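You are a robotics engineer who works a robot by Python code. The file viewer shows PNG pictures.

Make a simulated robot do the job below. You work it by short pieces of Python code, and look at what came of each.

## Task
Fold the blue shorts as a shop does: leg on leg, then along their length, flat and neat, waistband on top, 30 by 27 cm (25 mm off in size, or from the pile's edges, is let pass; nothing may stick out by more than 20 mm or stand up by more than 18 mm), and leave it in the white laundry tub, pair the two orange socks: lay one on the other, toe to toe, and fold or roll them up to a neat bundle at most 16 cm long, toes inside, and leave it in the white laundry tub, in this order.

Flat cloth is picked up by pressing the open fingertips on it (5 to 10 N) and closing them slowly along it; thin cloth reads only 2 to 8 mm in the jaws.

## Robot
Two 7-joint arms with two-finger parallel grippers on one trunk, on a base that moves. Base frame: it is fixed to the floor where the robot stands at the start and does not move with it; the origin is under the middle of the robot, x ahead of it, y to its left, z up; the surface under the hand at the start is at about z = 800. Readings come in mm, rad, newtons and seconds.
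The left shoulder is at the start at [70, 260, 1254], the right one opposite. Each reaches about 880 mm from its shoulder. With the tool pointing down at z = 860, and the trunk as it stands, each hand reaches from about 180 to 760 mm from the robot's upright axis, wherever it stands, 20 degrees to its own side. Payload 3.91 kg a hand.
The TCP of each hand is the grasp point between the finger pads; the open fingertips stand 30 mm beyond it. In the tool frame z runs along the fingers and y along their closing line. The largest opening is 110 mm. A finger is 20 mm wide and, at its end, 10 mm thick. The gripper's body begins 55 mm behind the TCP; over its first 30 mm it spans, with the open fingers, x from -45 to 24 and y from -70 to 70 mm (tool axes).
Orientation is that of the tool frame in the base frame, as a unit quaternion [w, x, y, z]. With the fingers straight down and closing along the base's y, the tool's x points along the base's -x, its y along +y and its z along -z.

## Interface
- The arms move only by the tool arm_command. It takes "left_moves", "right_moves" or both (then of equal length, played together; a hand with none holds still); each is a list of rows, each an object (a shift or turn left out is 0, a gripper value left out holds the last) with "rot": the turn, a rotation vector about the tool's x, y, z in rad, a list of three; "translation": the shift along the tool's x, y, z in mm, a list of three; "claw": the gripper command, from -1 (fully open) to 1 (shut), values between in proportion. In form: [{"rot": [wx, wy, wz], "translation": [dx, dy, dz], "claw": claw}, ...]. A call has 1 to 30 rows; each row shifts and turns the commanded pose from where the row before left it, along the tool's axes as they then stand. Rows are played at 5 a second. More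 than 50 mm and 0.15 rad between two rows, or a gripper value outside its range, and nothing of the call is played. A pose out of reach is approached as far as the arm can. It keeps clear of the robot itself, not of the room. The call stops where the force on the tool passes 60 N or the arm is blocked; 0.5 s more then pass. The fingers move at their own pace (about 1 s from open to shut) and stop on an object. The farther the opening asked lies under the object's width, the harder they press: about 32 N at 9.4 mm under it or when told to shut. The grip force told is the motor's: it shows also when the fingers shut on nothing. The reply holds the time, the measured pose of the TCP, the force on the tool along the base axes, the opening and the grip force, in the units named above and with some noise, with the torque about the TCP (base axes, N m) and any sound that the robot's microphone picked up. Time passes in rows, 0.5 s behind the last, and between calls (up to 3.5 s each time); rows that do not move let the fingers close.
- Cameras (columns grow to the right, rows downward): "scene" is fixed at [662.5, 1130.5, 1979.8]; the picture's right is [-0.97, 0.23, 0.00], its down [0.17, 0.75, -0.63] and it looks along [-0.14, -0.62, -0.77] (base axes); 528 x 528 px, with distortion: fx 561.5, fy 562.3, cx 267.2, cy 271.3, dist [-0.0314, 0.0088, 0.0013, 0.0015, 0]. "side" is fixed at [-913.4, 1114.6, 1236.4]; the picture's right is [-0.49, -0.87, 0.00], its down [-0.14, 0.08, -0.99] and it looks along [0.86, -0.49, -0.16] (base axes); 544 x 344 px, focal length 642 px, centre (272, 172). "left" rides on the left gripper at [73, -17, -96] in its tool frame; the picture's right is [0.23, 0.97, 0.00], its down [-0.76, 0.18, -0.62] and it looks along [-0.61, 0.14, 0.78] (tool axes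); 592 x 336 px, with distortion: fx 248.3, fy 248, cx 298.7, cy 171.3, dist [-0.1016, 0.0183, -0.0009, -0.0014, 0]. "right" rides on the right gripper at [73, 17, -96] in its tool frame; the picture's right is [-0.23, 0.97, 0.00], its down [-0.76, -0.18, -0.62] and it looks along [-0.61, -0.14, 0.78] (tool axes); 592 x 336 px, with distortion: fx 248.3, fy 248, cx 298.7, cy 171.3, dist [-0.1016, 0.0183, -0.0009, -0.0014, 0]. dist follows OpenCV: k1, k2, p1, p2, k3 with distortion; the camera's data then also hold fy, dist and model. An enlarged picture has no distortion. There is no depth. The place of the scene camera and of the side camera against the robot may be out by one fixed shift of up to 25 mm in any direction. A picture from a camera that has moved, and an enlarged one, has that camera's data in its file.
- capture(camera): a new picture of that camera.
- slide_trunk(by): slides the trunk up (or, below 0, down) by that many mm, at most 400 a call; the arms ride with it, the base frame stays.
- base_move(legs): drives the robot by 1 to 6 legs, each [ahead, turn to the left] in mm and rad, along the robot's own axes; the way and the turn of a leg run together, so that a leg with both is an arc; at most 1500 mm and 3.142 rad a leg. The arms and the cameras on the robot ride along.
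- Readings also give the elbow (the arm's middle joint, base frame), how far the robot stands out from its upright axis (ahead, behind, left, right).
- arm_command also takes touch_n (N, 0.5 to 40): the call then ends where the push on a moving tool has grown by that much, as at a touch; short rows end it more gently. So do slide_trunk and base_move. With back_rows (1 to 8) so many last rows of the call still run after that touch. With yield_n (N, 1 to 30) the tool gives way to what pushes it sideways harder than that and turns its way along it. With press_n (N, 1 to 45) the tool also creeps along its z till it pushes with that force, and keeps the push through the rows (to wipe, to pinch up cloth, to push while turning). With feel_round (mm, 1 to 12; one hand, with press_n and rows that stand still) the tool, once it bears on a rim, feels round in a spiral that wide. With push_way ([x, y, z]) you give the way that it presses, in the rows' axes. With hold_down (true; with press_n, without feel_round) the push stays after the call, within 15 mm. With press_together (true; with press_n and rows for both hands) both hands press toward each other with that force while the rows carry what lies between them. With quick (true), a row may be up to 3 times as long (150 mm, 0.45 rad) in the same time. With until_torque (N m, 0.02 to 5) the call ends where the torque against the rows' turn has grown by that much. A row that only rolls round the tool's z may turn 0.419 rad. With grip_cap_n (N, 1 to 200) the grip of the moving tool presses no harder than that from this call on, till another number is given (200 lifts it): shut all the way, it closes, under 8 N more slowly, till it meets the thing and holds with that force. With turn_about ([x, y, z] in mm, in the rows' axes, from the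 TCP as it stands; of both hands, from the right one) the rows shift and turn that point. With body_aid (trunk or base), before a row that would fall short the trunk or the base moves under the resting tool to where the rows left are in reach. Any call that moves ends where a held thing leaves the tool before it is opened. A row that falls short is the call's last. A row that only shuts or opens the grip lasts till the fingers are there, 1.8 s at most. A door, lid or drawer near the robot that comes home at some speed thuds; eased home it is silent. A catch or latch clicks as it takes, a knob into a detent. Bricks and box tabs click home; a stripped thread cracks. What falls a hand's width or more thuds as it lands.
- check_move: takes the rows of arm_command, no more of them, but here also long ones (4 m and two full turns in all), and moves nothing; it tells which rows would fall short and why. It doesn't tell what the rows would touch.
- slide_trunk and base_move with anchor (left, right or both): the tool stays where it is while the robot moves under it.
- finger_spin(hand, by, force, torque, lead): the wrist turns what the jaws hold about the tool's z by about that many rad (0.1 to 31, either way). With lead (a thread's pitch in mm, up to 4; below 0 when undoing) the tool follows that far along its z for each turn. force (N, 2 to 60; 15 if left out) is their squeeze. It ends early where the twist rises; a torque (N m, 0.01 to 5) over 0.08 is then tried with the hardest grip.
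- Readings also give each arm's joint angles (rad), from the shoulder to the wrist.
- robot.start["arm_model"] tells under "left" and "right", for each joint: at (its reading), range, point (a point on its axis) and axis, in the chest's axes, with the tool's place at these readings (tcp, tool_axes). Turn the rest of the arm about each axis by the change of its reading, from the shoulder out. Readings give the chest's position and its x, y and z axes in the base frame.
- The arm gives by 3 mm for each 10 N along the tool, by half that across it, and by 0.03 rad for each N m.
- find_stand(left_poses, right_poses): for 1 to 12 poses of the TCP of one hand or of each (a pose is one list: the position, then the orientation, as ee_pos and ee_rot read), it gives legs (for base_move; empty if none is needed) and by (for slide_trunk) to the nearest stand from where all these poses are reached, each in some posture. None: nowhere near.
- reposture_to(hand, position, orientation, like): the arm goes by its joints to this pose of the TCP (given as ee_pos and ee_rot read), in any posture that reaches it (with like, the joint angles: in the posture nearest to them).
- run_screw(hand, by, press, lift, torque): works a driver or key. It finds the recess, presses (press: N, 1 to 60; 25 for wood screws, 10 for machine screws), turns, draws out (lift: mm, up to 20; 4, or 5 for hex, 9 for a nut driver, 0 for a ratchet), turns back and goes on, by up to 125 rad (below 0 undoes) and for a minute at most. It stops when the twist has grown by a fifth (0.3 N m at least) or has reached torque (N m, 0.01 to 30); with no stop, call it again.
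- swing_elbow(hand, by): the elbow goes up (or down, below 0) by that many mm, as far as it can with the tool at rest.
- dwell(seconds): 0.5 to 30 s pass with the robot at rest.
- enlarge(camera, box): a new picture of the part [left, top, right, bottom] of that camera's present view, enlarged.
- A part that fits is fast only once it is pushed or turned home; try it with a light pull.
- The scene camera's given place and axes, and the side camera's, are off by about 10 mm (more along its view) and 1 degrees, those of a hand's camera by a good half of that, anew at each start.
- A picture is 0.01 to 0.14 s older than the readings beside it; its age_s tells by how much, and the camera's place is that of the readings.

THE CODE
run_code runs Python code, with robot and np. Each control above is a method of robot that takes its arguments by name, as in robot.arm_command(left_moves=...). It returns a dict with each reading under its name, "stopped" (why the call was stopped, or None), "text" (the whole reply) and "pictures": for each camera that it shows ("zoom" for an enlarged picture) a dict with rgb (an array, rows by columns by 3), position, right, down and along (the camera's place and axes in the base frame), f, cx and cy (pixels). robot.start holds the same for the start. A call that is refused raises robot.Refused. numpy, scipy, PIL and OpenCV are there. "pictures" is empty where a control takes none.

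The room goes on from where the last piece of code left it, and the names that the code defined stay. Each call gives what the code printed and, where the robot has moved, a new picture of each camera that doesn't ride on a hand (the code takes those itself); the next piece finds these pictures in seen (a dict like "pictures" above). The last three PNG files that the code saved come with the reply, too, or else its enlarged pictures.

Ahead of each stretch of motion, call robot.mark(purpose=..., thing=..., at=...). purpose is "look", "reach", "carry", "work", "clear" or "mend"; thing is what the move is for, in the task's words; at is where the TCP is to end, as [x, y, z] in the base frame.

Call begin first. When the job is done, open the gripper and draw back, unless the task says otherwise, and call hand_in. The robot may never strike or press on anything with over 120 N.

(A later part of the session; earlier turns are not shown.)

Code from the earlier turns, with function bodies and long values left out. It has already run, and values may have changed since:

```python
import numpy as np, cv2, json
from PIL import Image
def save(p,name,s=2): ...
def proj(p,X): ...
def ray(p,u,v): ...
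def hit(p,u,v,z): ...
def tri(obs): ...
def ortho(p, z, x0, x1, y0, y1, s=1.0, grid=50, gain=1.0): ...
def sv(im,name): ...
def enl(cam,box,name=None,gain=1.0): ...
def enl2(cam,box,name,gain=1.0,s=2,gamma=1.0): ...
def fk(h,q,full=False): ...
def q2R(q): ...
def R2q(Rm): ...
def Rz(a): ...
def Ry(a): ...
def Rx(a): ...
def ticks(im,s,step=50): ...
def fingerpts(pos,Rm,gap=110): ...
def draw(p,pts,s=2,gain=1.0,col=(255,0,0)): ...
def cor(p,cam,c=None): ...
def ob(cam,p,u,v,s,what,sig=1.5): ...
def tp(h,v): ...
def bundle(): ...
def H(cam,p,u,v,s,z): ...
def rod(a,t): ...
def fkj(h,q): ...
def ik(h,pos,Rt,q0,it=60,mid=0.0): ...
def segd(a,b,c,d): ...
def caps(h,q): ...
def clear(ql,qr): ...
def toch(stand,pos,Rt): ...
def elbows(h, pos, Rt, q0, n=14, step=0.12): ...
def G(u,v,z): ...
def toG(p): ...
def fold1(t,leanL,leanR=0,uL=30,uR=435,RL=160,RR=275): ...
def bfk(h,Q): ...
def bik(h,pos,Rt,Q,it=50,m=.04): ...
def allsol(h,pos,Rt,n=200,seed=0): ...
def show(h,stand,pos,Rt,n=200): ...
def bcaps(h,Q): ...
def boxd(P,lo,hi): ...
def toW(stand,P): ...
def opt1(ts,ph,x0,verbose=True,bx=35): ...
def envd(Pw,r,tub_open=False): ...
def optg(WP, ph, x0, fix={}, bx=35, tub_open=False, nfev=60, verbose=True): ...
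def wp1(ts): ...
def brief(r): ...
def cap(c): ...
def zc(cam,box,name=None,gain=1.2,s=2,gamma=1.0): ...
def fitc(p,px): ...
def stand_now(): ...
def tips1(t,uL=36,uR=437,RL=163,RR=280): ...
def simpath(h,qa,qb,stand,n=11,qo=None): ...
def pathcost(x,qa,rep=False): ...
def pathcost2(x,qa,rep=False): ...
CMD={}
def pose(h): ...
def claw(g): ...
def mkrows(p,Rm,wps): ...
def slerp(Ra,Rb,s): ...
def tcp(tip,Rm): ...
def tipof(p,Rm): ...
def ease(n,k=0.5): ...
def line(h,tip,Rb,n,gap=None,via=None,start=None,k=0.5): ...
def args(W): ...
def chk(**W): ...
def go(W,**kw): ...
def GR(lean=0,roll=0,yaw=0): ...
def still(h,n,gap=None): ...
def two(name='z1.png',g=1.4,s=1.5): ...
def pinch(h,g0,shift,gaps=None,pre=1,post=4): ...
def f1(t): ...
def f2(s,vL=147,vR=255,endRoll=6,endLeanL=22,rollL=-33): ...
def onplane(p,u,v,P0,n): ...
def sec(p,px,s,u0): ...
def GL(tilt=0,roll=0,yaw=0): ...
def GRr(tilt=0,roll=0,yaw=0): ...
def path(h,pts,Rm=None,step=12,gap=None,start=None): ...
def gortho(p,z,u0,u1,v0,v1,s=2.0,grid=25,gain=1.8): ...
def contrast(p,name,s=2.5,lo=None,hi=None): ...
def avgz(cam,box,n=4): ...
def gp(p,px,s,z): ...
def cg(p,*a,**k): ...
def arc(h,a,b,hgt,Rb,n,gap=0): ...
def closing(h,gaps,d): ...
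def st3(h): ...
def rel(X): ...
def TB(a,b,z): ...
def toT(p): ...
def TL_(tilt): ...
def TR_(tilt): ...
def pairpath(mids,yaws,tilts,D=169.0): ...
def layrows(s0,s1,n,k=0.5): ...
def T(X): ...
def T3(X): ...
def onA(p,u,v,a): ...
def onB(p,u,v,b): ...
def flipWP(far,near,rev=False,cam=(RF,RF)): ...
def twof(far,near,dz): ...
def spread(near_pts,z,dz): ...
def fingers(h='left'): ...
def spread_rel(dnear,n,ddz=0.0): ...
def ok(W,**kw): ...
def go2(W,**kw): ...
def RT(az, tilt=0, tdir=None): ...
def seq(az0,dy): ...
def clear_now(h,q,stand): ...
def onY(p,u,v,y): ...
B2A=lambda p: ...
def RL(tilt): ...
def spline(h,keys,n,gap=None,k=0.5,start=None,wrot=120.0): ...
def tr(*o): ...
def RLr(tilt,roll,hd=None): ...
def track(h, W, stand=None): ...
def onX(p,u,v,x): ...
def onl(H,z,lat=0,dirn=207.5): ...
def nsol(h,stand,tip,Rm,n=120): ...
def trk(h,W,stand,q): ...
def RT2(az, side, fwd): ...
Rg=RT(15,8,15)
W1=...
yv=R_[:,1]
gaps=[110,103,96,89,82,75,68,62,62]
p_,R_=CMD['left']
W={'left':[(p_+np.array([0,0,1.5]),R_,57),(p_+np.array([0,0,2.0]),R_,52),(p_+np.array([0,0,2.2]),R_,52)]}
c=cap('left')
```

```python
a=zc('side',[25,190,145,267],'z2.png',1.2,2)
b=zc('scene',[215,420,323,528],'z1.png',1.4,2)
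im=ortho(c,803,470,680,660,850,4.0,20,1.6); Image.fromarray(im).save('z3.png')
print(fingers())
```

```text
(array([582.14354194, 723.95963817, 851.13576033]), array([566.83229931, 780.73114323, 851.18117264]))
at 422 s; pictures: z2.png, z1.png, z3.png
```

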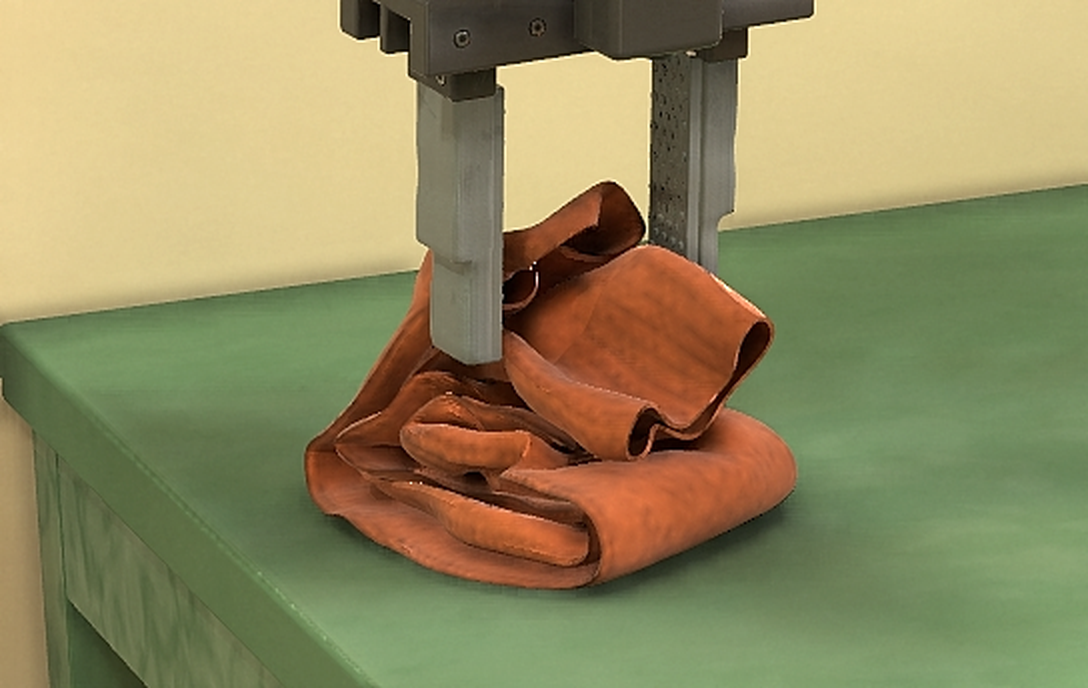

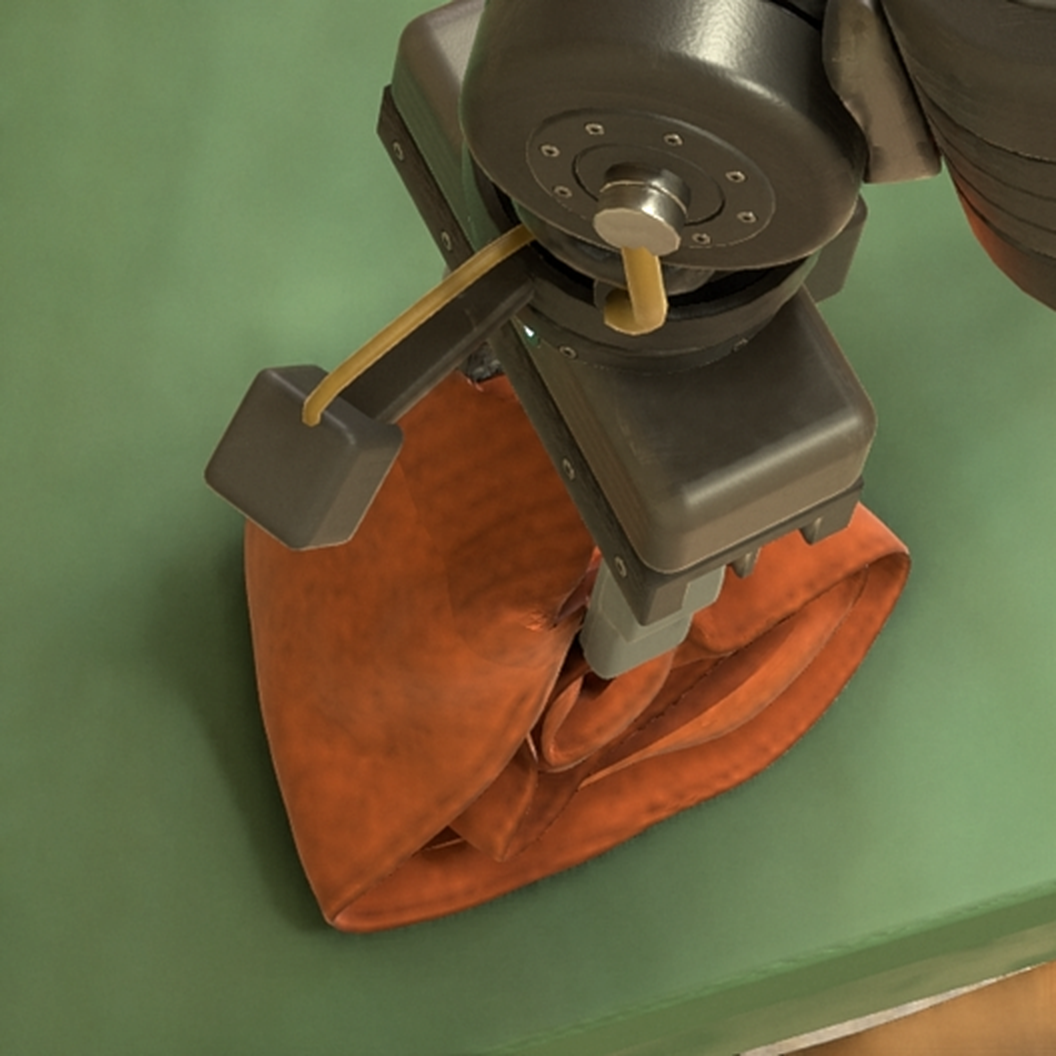

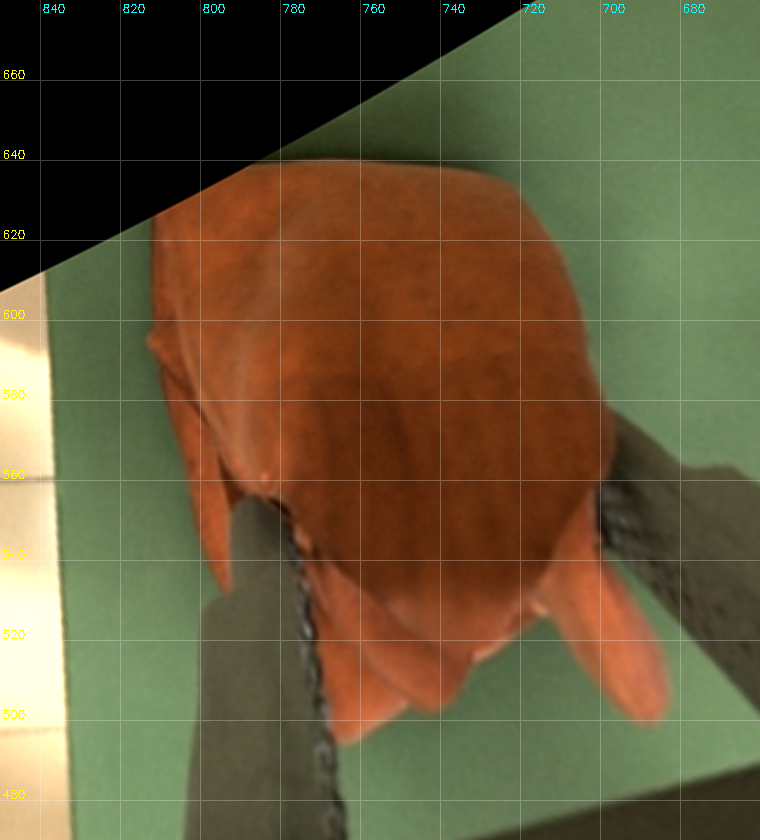

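```python
robot.mark(purpose='mend',thing='orange sock bundle that slid out of a too light grip: grip it anew',at=[573,755,833])
S=[((571,752,848),49),((566,751,844),49),((563,750,842),49),((563,750,842),70),((566,751,841),95),((571,753,840),110),((575,754,839),110)]
W={'left':[(tcp(t,Rg),Rg,g) for t,g in S]}
r=go2(W)
c=cap('left'); save(np.clip(c['rgb']*1.5,0,255).astype(np.uint8),'z3.png',2)
a=zc('side',[25,190,145,267],'z2.png',1.2,2)
im=ortho(c,830,470,680,660,850,4.0,20,1.6); Image.fromarray(im).save('z1.png')
print(fingers())
```

```text
t 423.7 stopped: None
left tip [575.4 754.4 840.4] z [ 0.13  0.03 -0.99] y [ 0.26 -0.97 -0.  ] F [-0.2, 0.2, 0.6] gap 110.0 0.2 q [ 0.06  0.88  1.1   0.7  -1.21 -1.18 -2.48] elb [329.0, 596.0, 1117.0]
right tip [ 261.7 -324.6 1120.3] z [ 0. -0. -1.] y [-0.79  0.62 -0.  ] F [-0.1, 0.3, -0.2] gap 48.4 0.1 q [ 2.11  0.75 -2.04  2.22 -1.27  0.26  1.63] elb [80.0, -469.0, 1474.0]
base [-3.1, 126.3, -0.451] chest [-3.4, 123.2, 1333.7]
["left joints allow a turn about the tool's z of: [1.571, -6.283]", 'stops so far: 3']
(array([591.01163759, 696.5152835 , 840.3121274 ]), array([559.76420365, 812.37549791, 840.40480558]))
at 424 s; pictures: scene, side, z3.png, z2.png, z1.png
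```

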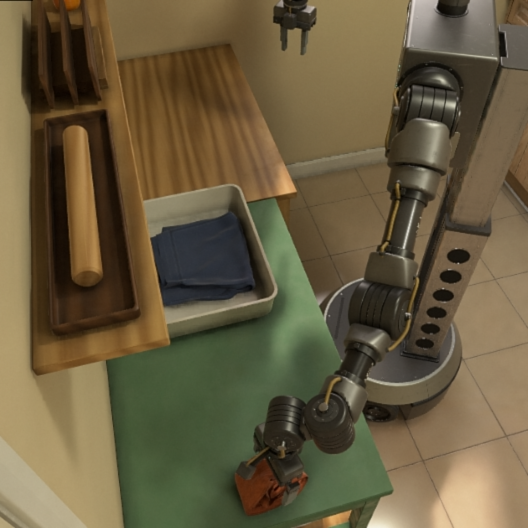

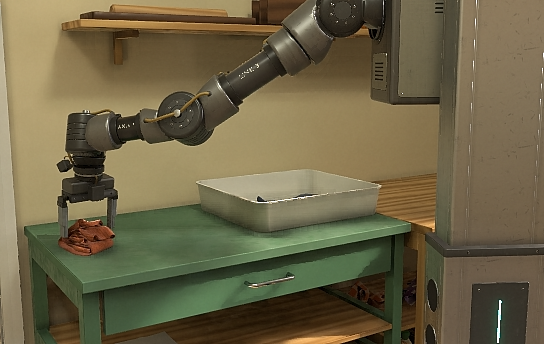

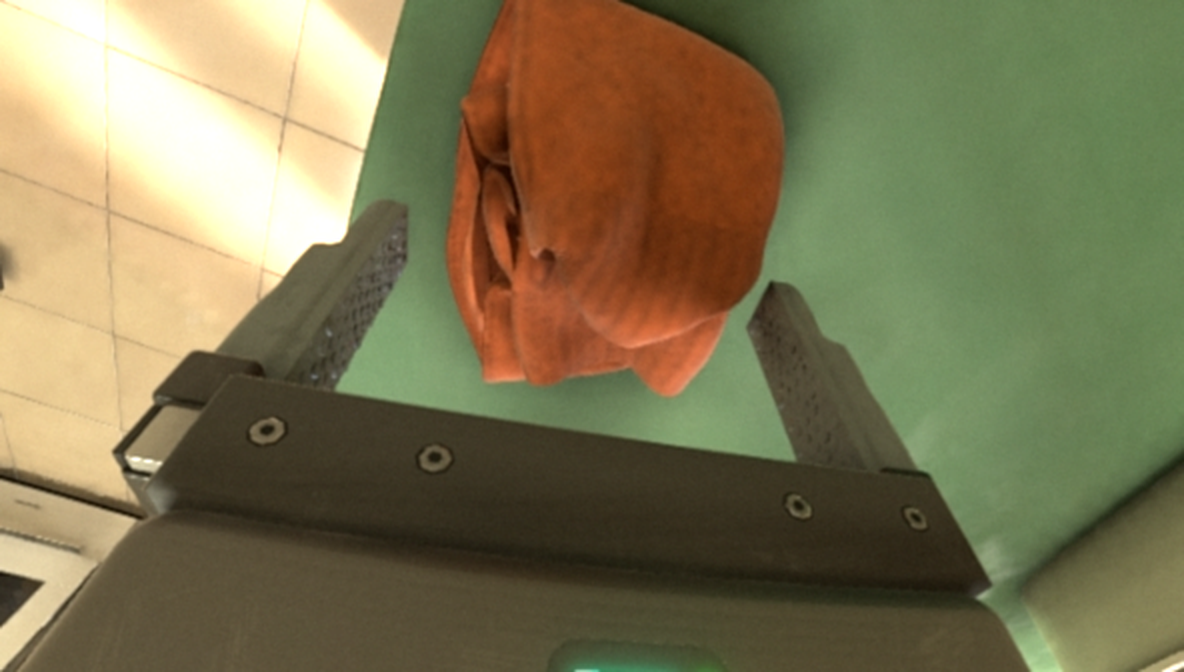

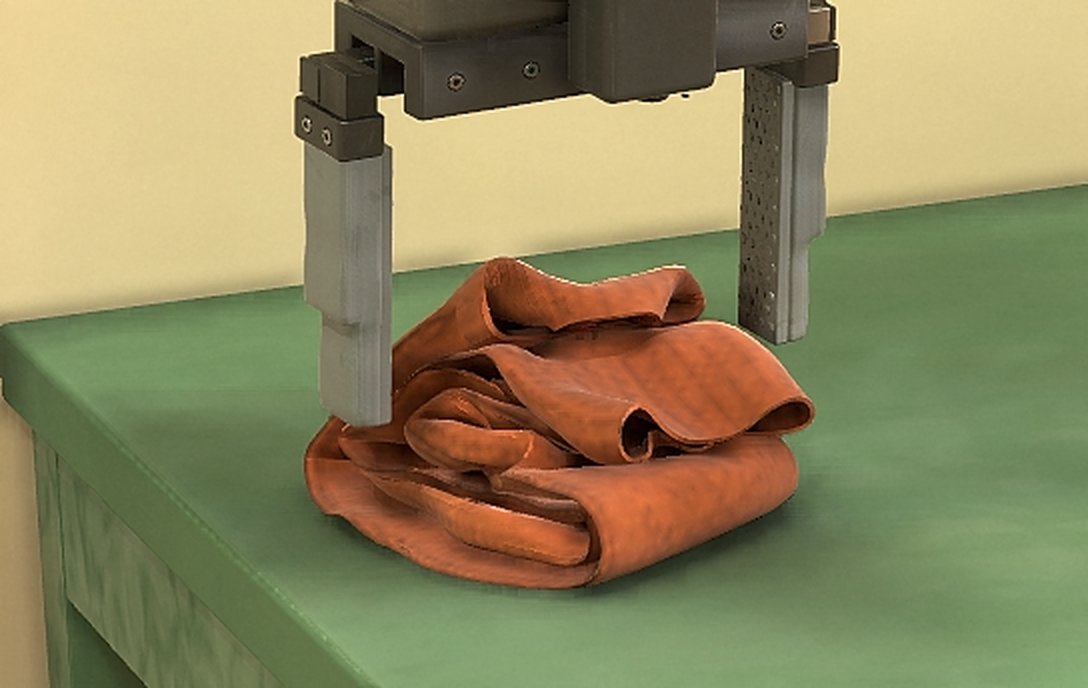

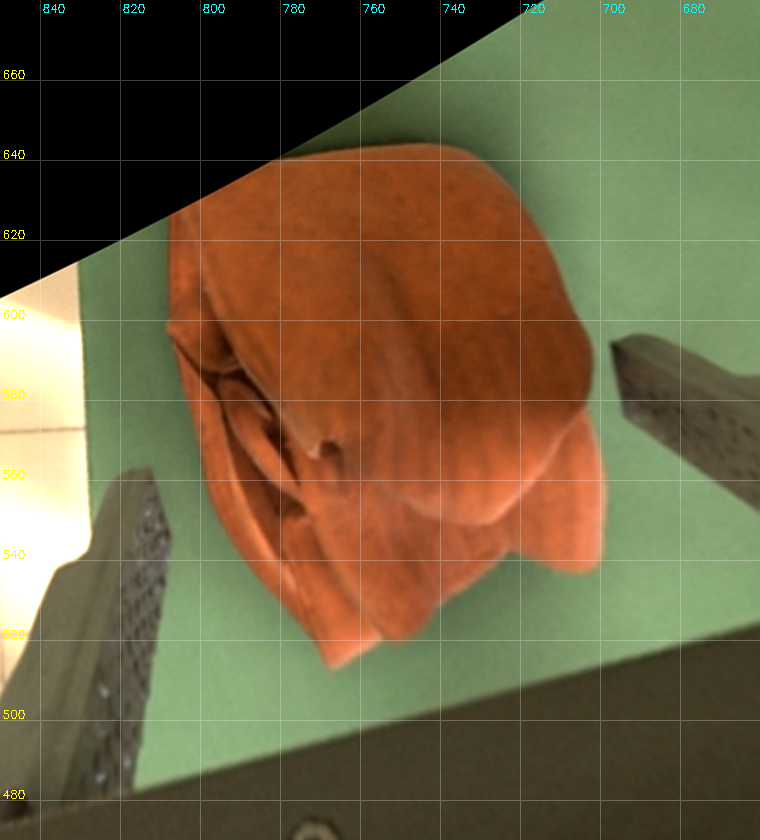

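```python
W1=line('left',(578,756,801),Rg,6,gap=110,k=0.4)
p_,R_,_=W1[-1]
gaps=[100,90,80,70,60,52,44,36,28,20]
W={'left':W1+[(p_+R_[:,1]*(110-g)*0.03,R_,g) for g in gaps]}
r=go2(W,grip_cap_n=8)
c=cap('left'); save(np.clip(c['rgb']*1.5,0,255).astype(np.uint8),'z3.png',2)
a=zc('side',[25,190,145,267],'z2.png',1.2,2)
b=zc('scene',[215,420,323,528],'z1.png',1.4,2)
```

```text
t 434.0 stopped: None
left tip [579.2 753.2 803.1] z [ 0.13  0.04 -0.99] y [ 0.26 -0.97 -0.  ] F [-0.1, 0.5, 3.5] gap 23.0 5.5 q [ 0.06  0.88  0.99  0.6  -1.02 -1.05 -2.61] elb [332.0, 592.0, 1113.0]
right tip [ 261.4 -324.8 1120.3] z [ 0. -0. -1.] y [-0.79  0.62 -0.  ] F [-0.1, 0.3, -0.1] gap 48.4 0.1 q [ 2.11  0.75 -2.04  2.22 -1.27  0.26  1.63] elb [80.0, -469.0, 1474.0]
base [-3.1, 126.3, -0.451] chest [-3.7, 123.0, 1333.7]
["left joints allow a turn about the tool's z of: [1.745, -6.283]", 'stops so far: 3']
at 434 s; pictures: scene, side, z3.png, z2.png, z1.png
```

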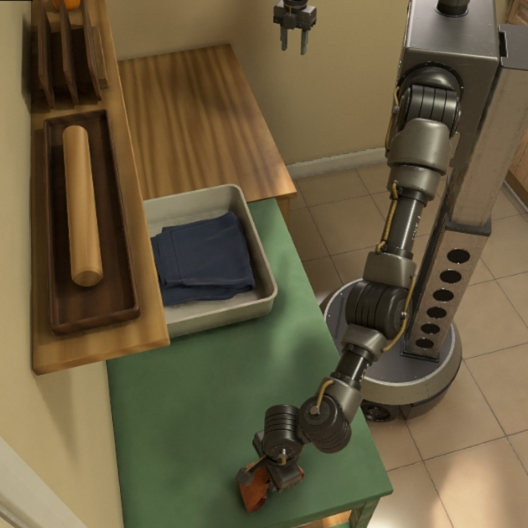

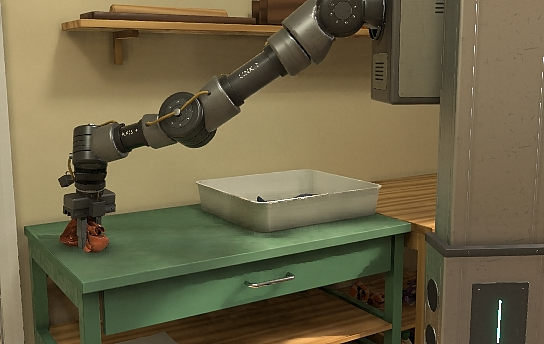

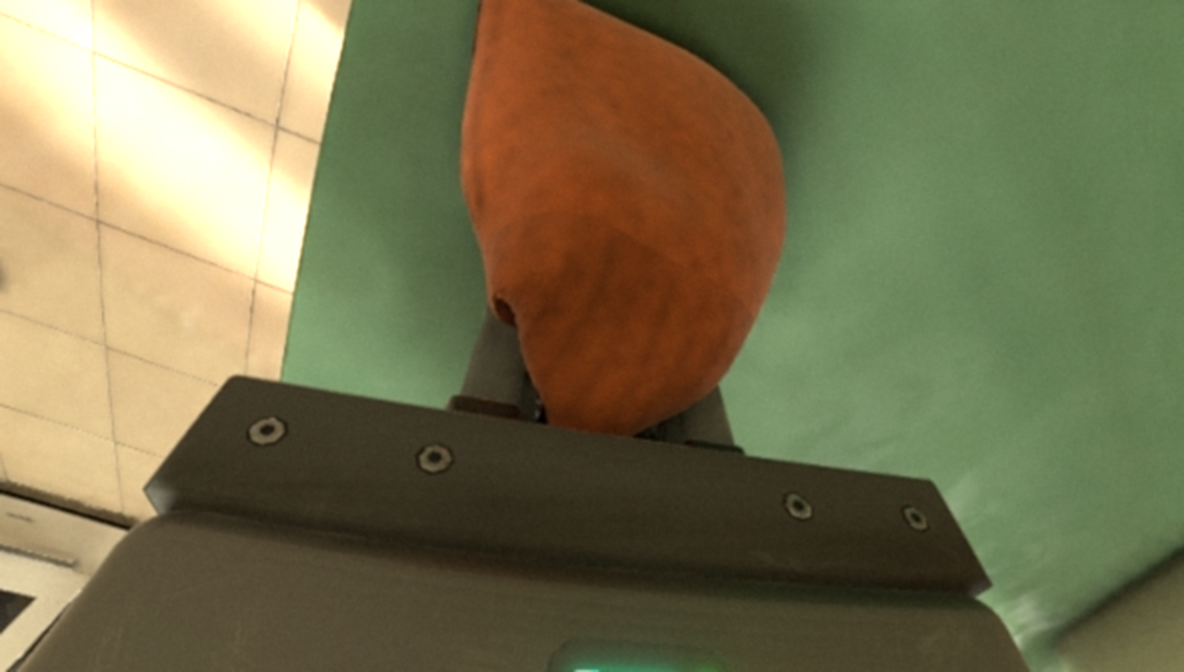

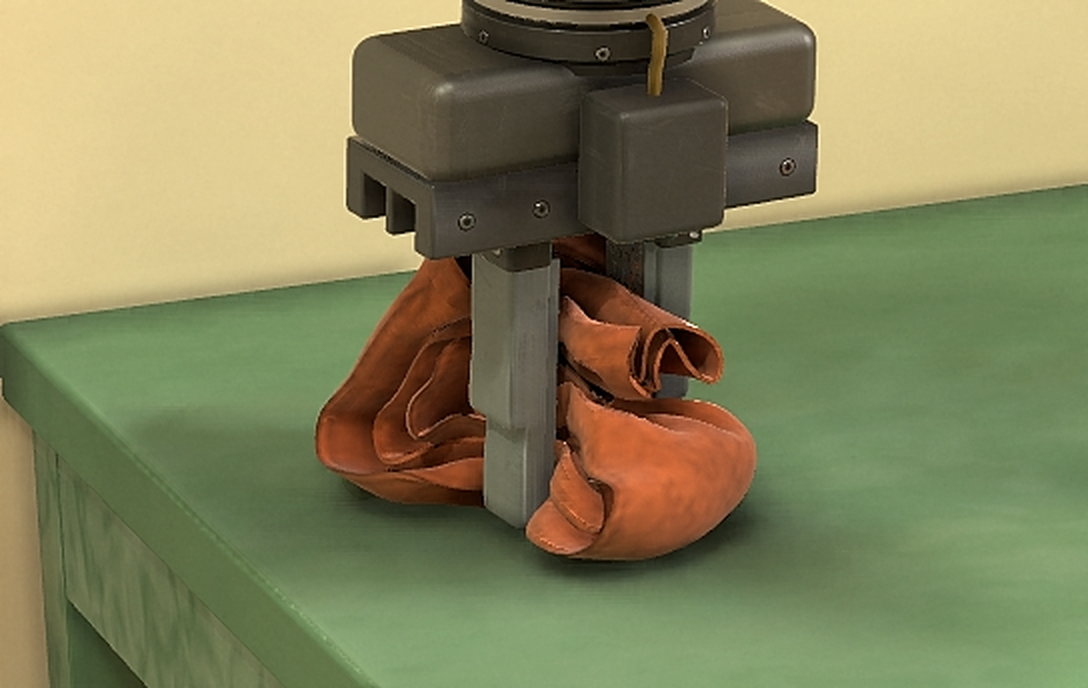

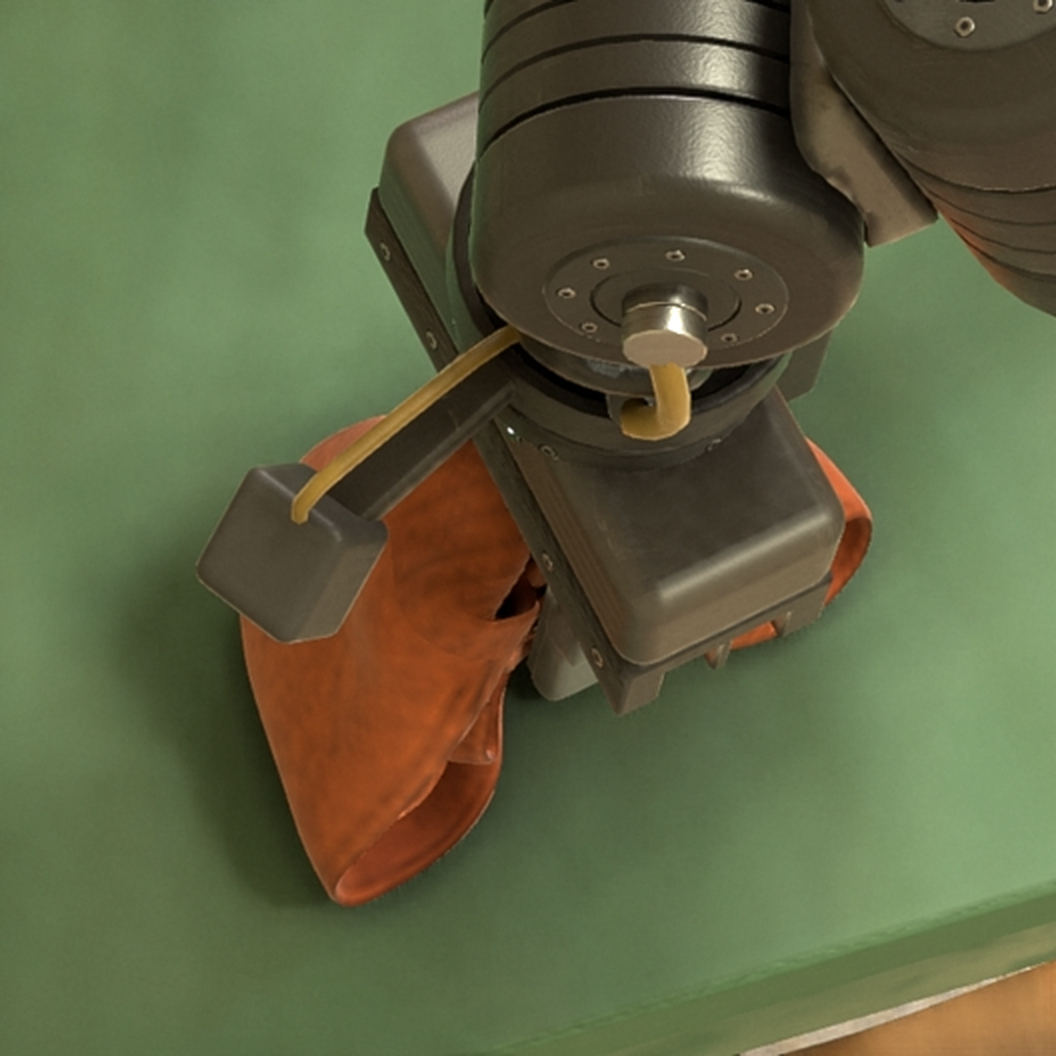

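```python
robot.mark(purpose='carry',thing='orange sock bundle, into the white laundry tub',at=[731,235,858])
p_,R_=CMD['left']
W={'left':[(p_+np.array([0,0,1.0]),R_,12),(p_+np.array([0,0,1.6]),R_,12),(p_+np.array([0,0,2.0]),R_,12)]}
W['left']+=line('left',(580,748,845),Rg,6,gap=12,start=W['left'][-1][:2],k=0.6)
r=go2(W)
c=cap('left'); save(np.clip(c['rgb']*1.5,0,255).astype(np.uint8),'z3.png',2)
a=zc('side',[25,185,145,262],'z2.png',1.2,2)
```

```text
t 436.4 stopped: None
left tip [580.3 747.8 847.2] z [ 0.13  0.04 -0.99] y [ 0.26 -0.97 -0.01] F [-0.3, 0.1, -0.2] gap 21.4 5.6 q [ 0.07  0.88  1.1   0.73 -1.25 -1.2  -2.43] elb [331.0, 593.0, 1115.0]
right tip [ 261.6 -324.6 1120.4] z [ 0. -0. -1.] y [-0.79  0.62 -0.  ] F [-0.2, 0.1, 0.1] gap 48.4 0.0 q [ 2.11  0.75 -2.04  2.22 -1.27  0.26  1.63] elb [80.0, -469.0, 1474.0]
base [-3.1, 126.3, -0.451] chest [-3.5, 123.2, 1333.9]
["left joints allow a turn about the tool's z of: [1.571, -6.283]", 'stops so far: 3']
at 437 s; pictures: scene, side, z3.png, z2.png
```

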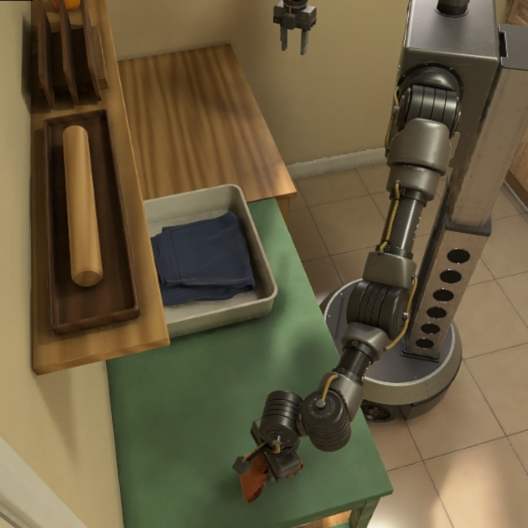

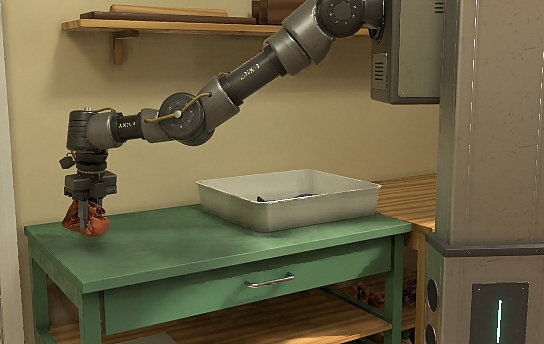

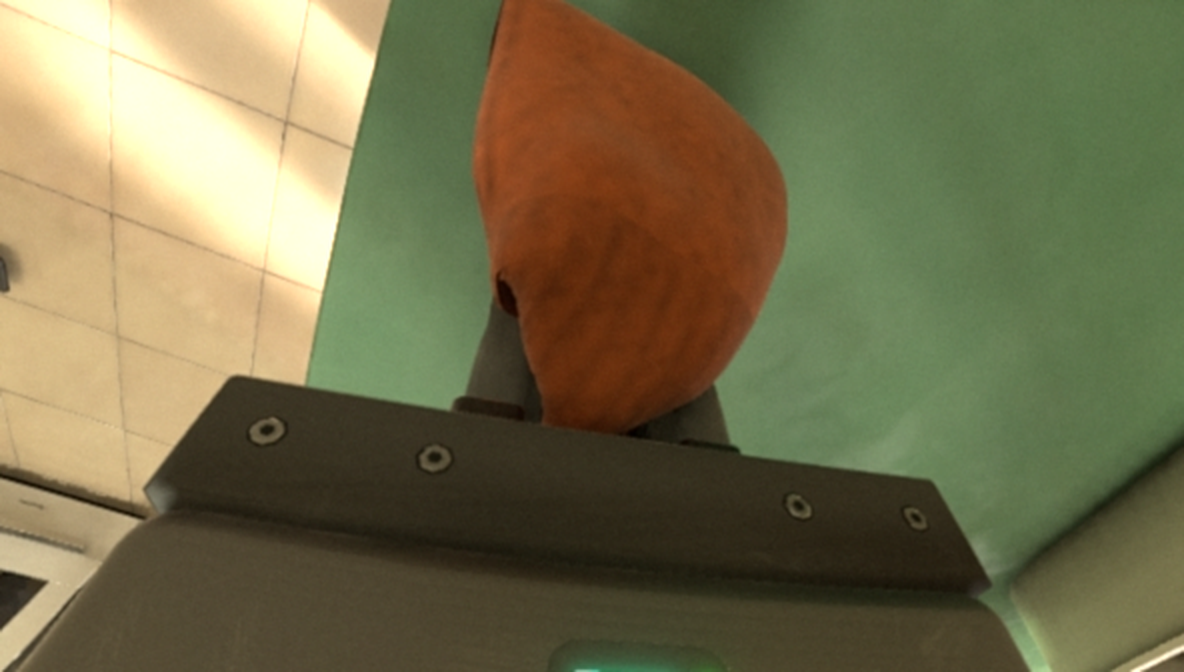

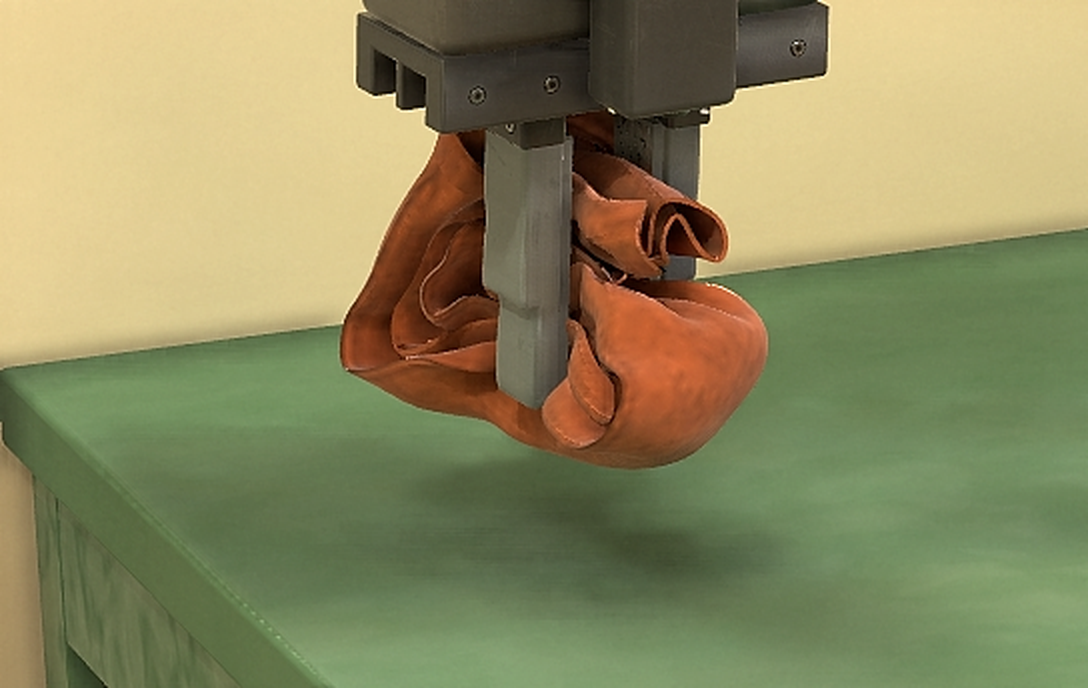

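```python
b=zc('scene',[150,195,280,325],'z1.png',2.0,2,0.8)
im=ortho(b,820,460,850,-70,370,2.2,50,2.2); Image.fromarray(im).save('z2.png')
t=zc('side',[235,175,325,215])
print(hit(b,180/2,600/2,820))
```

```text
[710.52844557 152.64008581 820.        ]
at 437 s; pictures: z1.png, z2.png
```

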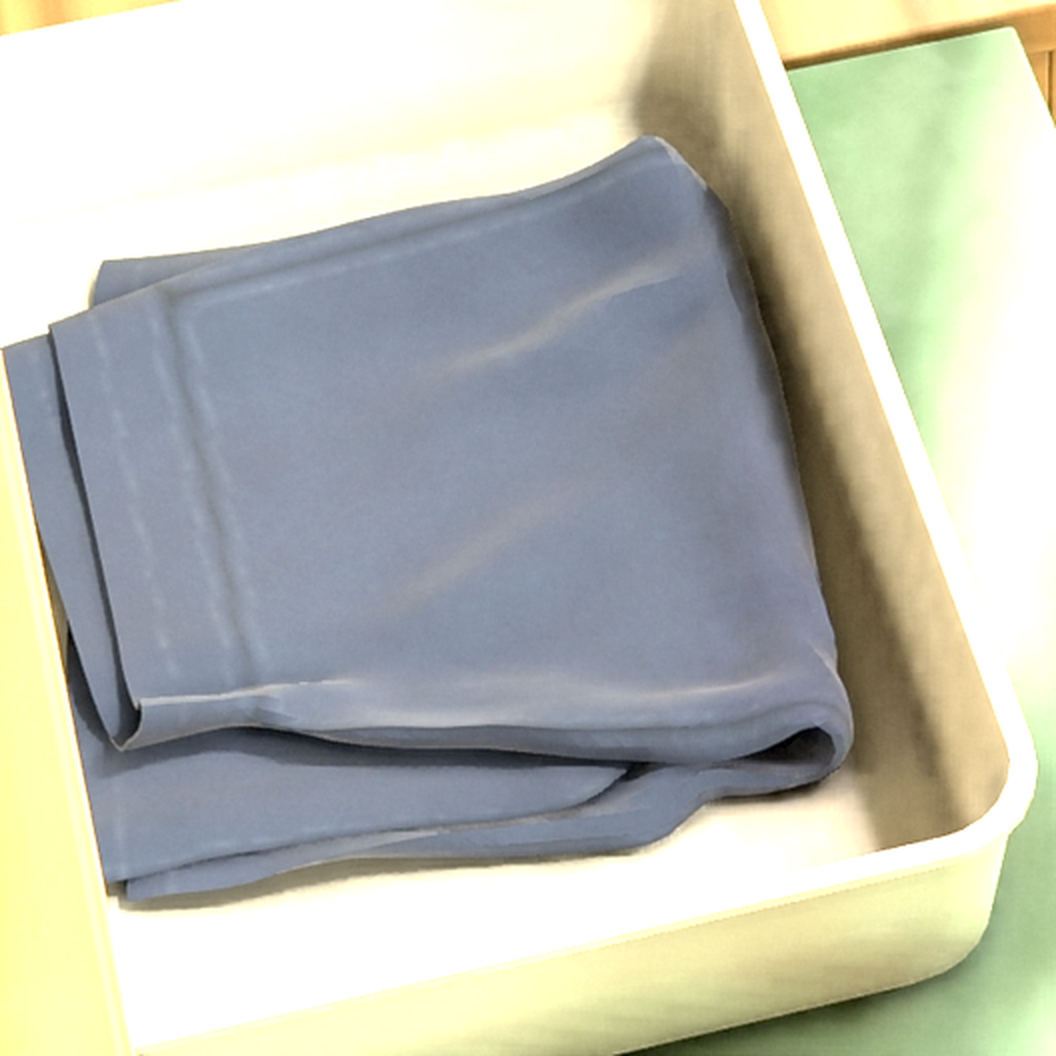

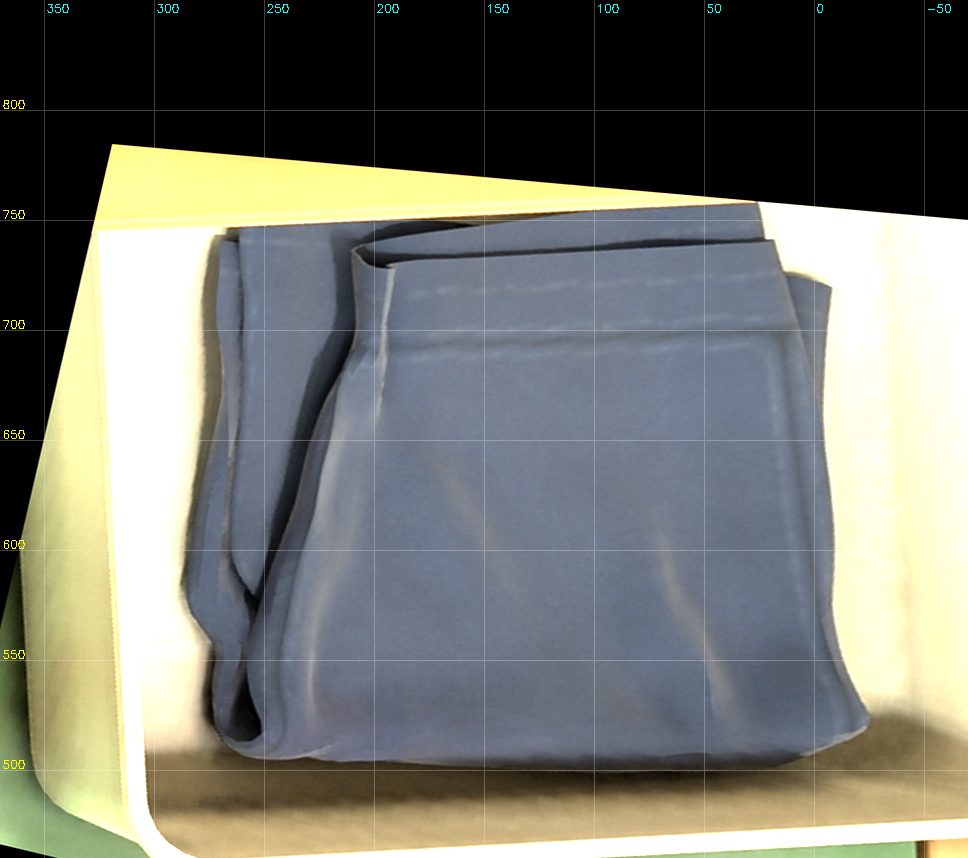

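```python
keys=[((606,715,892),RT(14,9,14)),((680,570,925),RT(11,10,11)),((722,400,928),RT(7,10,7)),((724,250,912),RT(4,9,4)),((720,198,868),RT(3,8,3))]
W={'left':spline('left',keys,26,gap=12,k=0.5)}
chk(**W)
Q=track('left',W['left']); st=stand_now()
print(np.round(Q[::4],2)); print([clear_now('left',q,st)[0].min() for q in Q[::4]])
print([np.round(tipof(p,R)).tolist() for p,R,_ in W['left'][12:22]])
r=go2(W)
c=cap('left'); save(np.clip(255*(c['rgb']/255.)**0.8*1.5,0,255).astype(np.uint8),'z3.png',2)
b=zc('scene',[150,215,270,335],'z1.png',1.6,2,0.85)
a=zc('side',[215,150,315,215],'z2.png',1.2,2)
```

```text
left_moves 26 max step 30.4 0.012
every row is in reach
[[ 0.09  0.88  1.12  0.75 -1.3  -1.23 -2.39]
 [ 0.41  0.71  1.4   0.96 -1.43 -1.75 -2.5 ]
 [ 0.62  0.51  1.35  1.17 -1.38 -1.97 -2.54]
 [ 0.66  0.32  1.12  1.31 -1.19 -1.97 -2.53]
 [ 0.67  0.18  0.9   1.36 -1.11 -1.97 -2.41]
 [ 0.66  0.1   0.67  1.32 -1.07 -1.92 -2.23]
 [ 0.64  0.13  0.41  1.18 -1.01 -1.76 -2.06]]
[np.float64(208.0), np.float64(167.0), np.float64(127.0), np.float64(101.0), np.float64(89.0), np.float64(90.0), np.float64(92.0)]
[[706.0, 491.0, 927.0], [714.0, 462.0, 928.0], [719.0, 432.0, 928.0], [722.0, 404.0, 928.0], [723.0, 375.0, 928.0], [723.0, 346.0, 926.0], [724.0, 318.0, 923.0], [724.0, 292.0, 920.0], [724.0, 269.0, 916.0], [724.0, 250.0, 912.0]]
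t 442.5 stopped: None
left tip [719.9 197.1 868.4] z [ 0.14  0.01 -0.99] y [ 0.05 -1.    0.  ] F [-0.1, -0.1, 0.2] gap 19.9 6.2 q [ 0.64  0.14  0.36  1.15 -0.99 -1.71 -2.05] elb [420.0, 278.0, 1051.0]
right tip [ 261.7 -324.9 1120.2] z [ 0. -0. -1.] y [-0.79  0.62 -0.  ] F [-0.2, -0.3, 0.1] gap 48.4 0.0 q [ 2.11  0.75 -2.04  2.22 -1.27  0.26  1.63] elb [80.0, -469.0, 1474.0]
base [-3.1, 126.3, -0.451] chest [-3.3, 122.9, 1333.8]
["left joints allow a turn about the tool's z of: [1.396, -6.283]", 'stops so far: 3']
at 444 s; pictures: scene, side, z3.png, z1.png, z2.png
```

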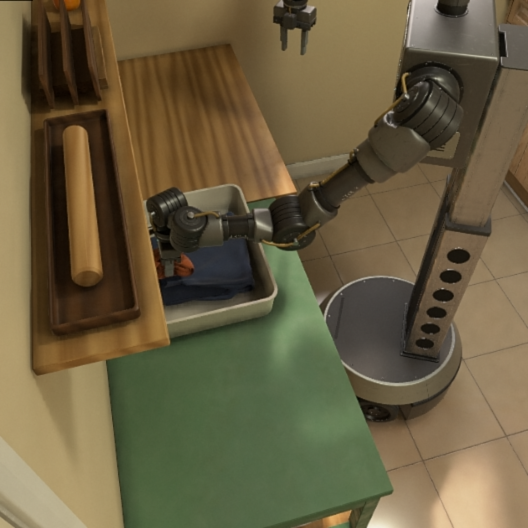

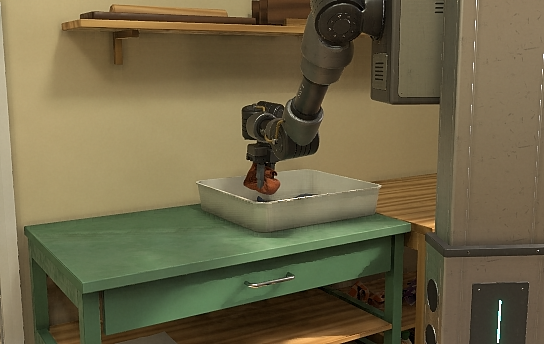

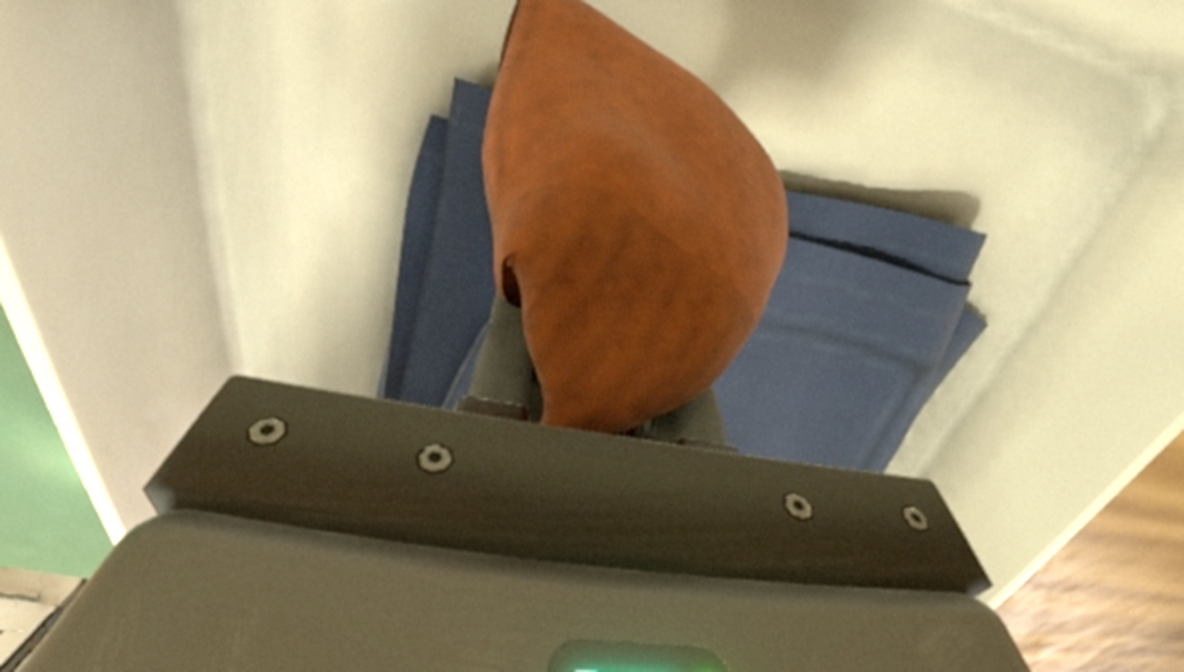

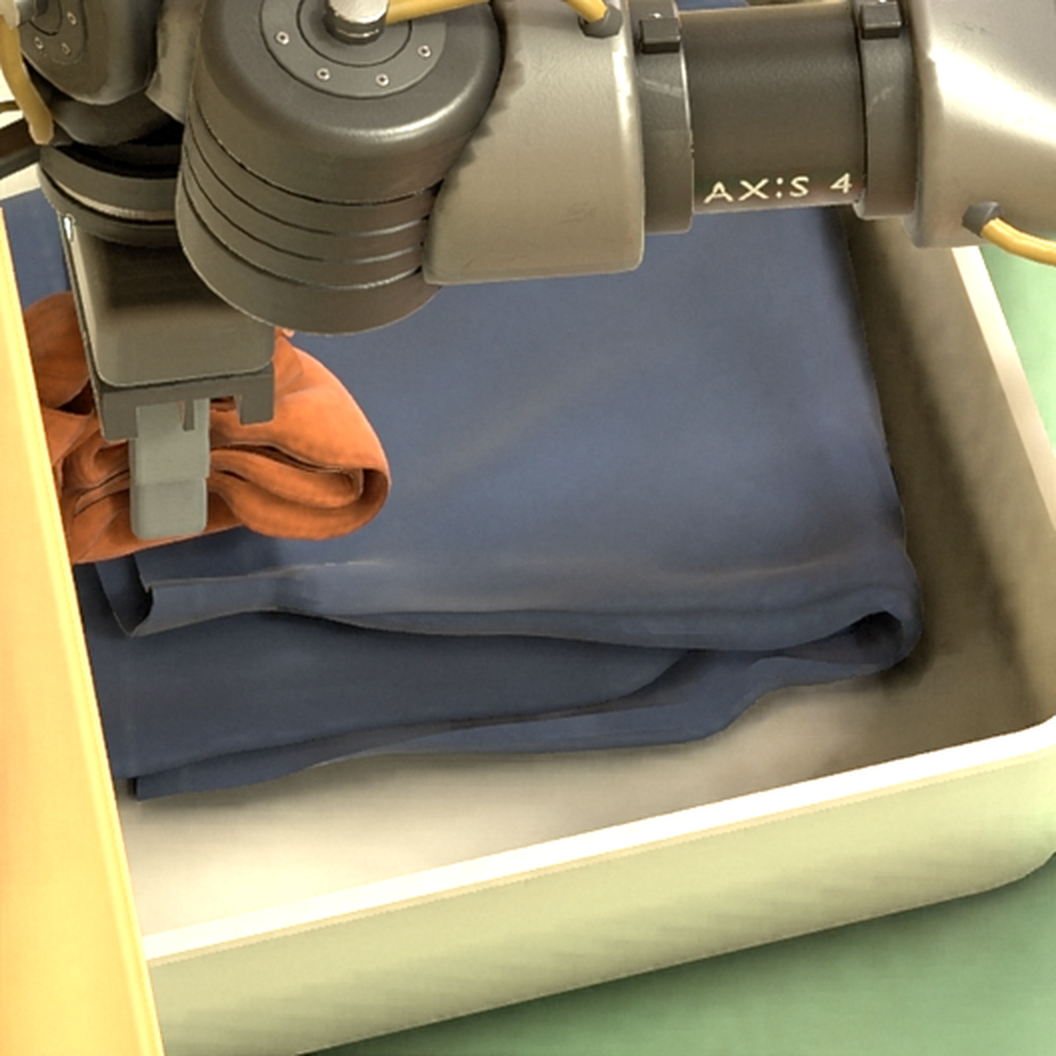

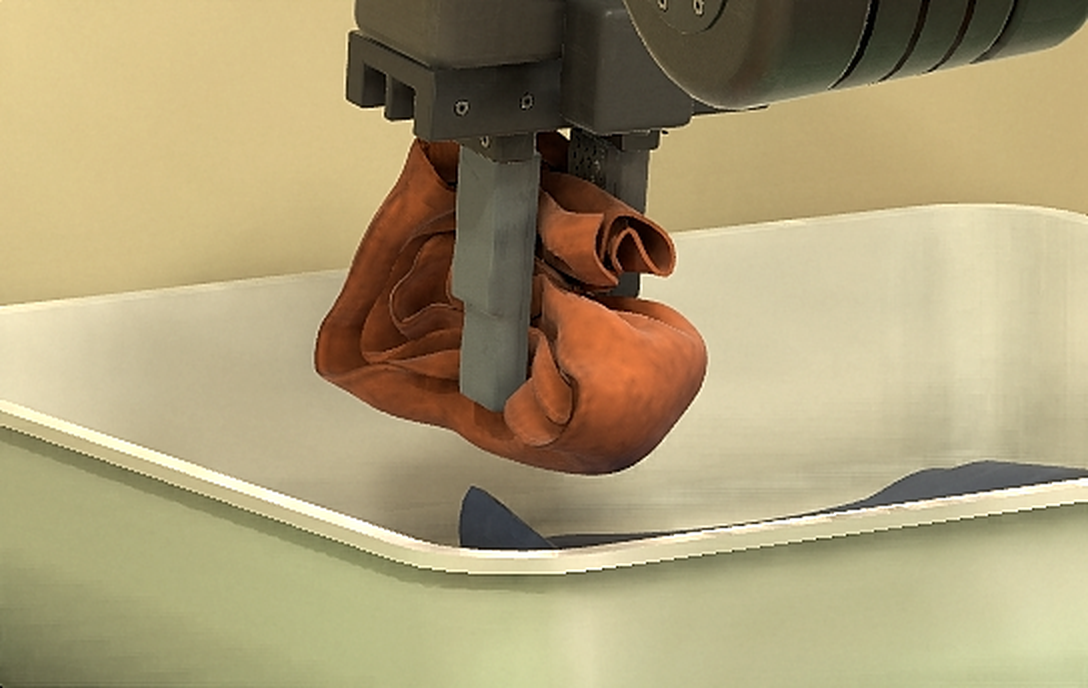

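```python
Rt=RT(3,8,3)
keys=[((714,184,852),Rt),((711,183,839),Rt),((709,198,835),Rt),((708,217,832),Rt)]
W={'left':spline('left',keys,11,gap=12,k=0.5)}
r=go2(W)
b=zc('scene',[150,235,240,325],'z1.png',1.6,2,0.85)
a=zc('side',[225,160,305,212],'z2.png',1.2,2)
```

```text
t 447.0 stopped: None
left tip [708.6 216.8 832.1] z [ 0.14  0.   -0.99] y [ 0.05 -1.    0.  ] F [-0.1, -0.5, 0.1] gap 19.9 6.2 q [ 0.56  0.19  0.31  1.13 -0.99 -1.6  -2.02] elb [408.0, 304.0, 1038.0]
right tip [ 261.7 -324.6 1120.3] z [ 0. -0. -1.] y [-0.79  0.62 -0.  ] F [-0.2, 0.0, 0.1] gap 48.4 0.0 q [ 2.11  0.75 -2.04  2.22 -1.27  0.26  1.63] elb [80.0, -469.0, 1474.0]
base [-3.1, 126.3, -0.451] chest [-3.4, 123.2, 1333.8]
["left joints allow a turn about the tool's z of: [1.92, -6.283]", 'stops so far: 3']
at 447 s; pictures: scene, side, z1.png, z2.png
```

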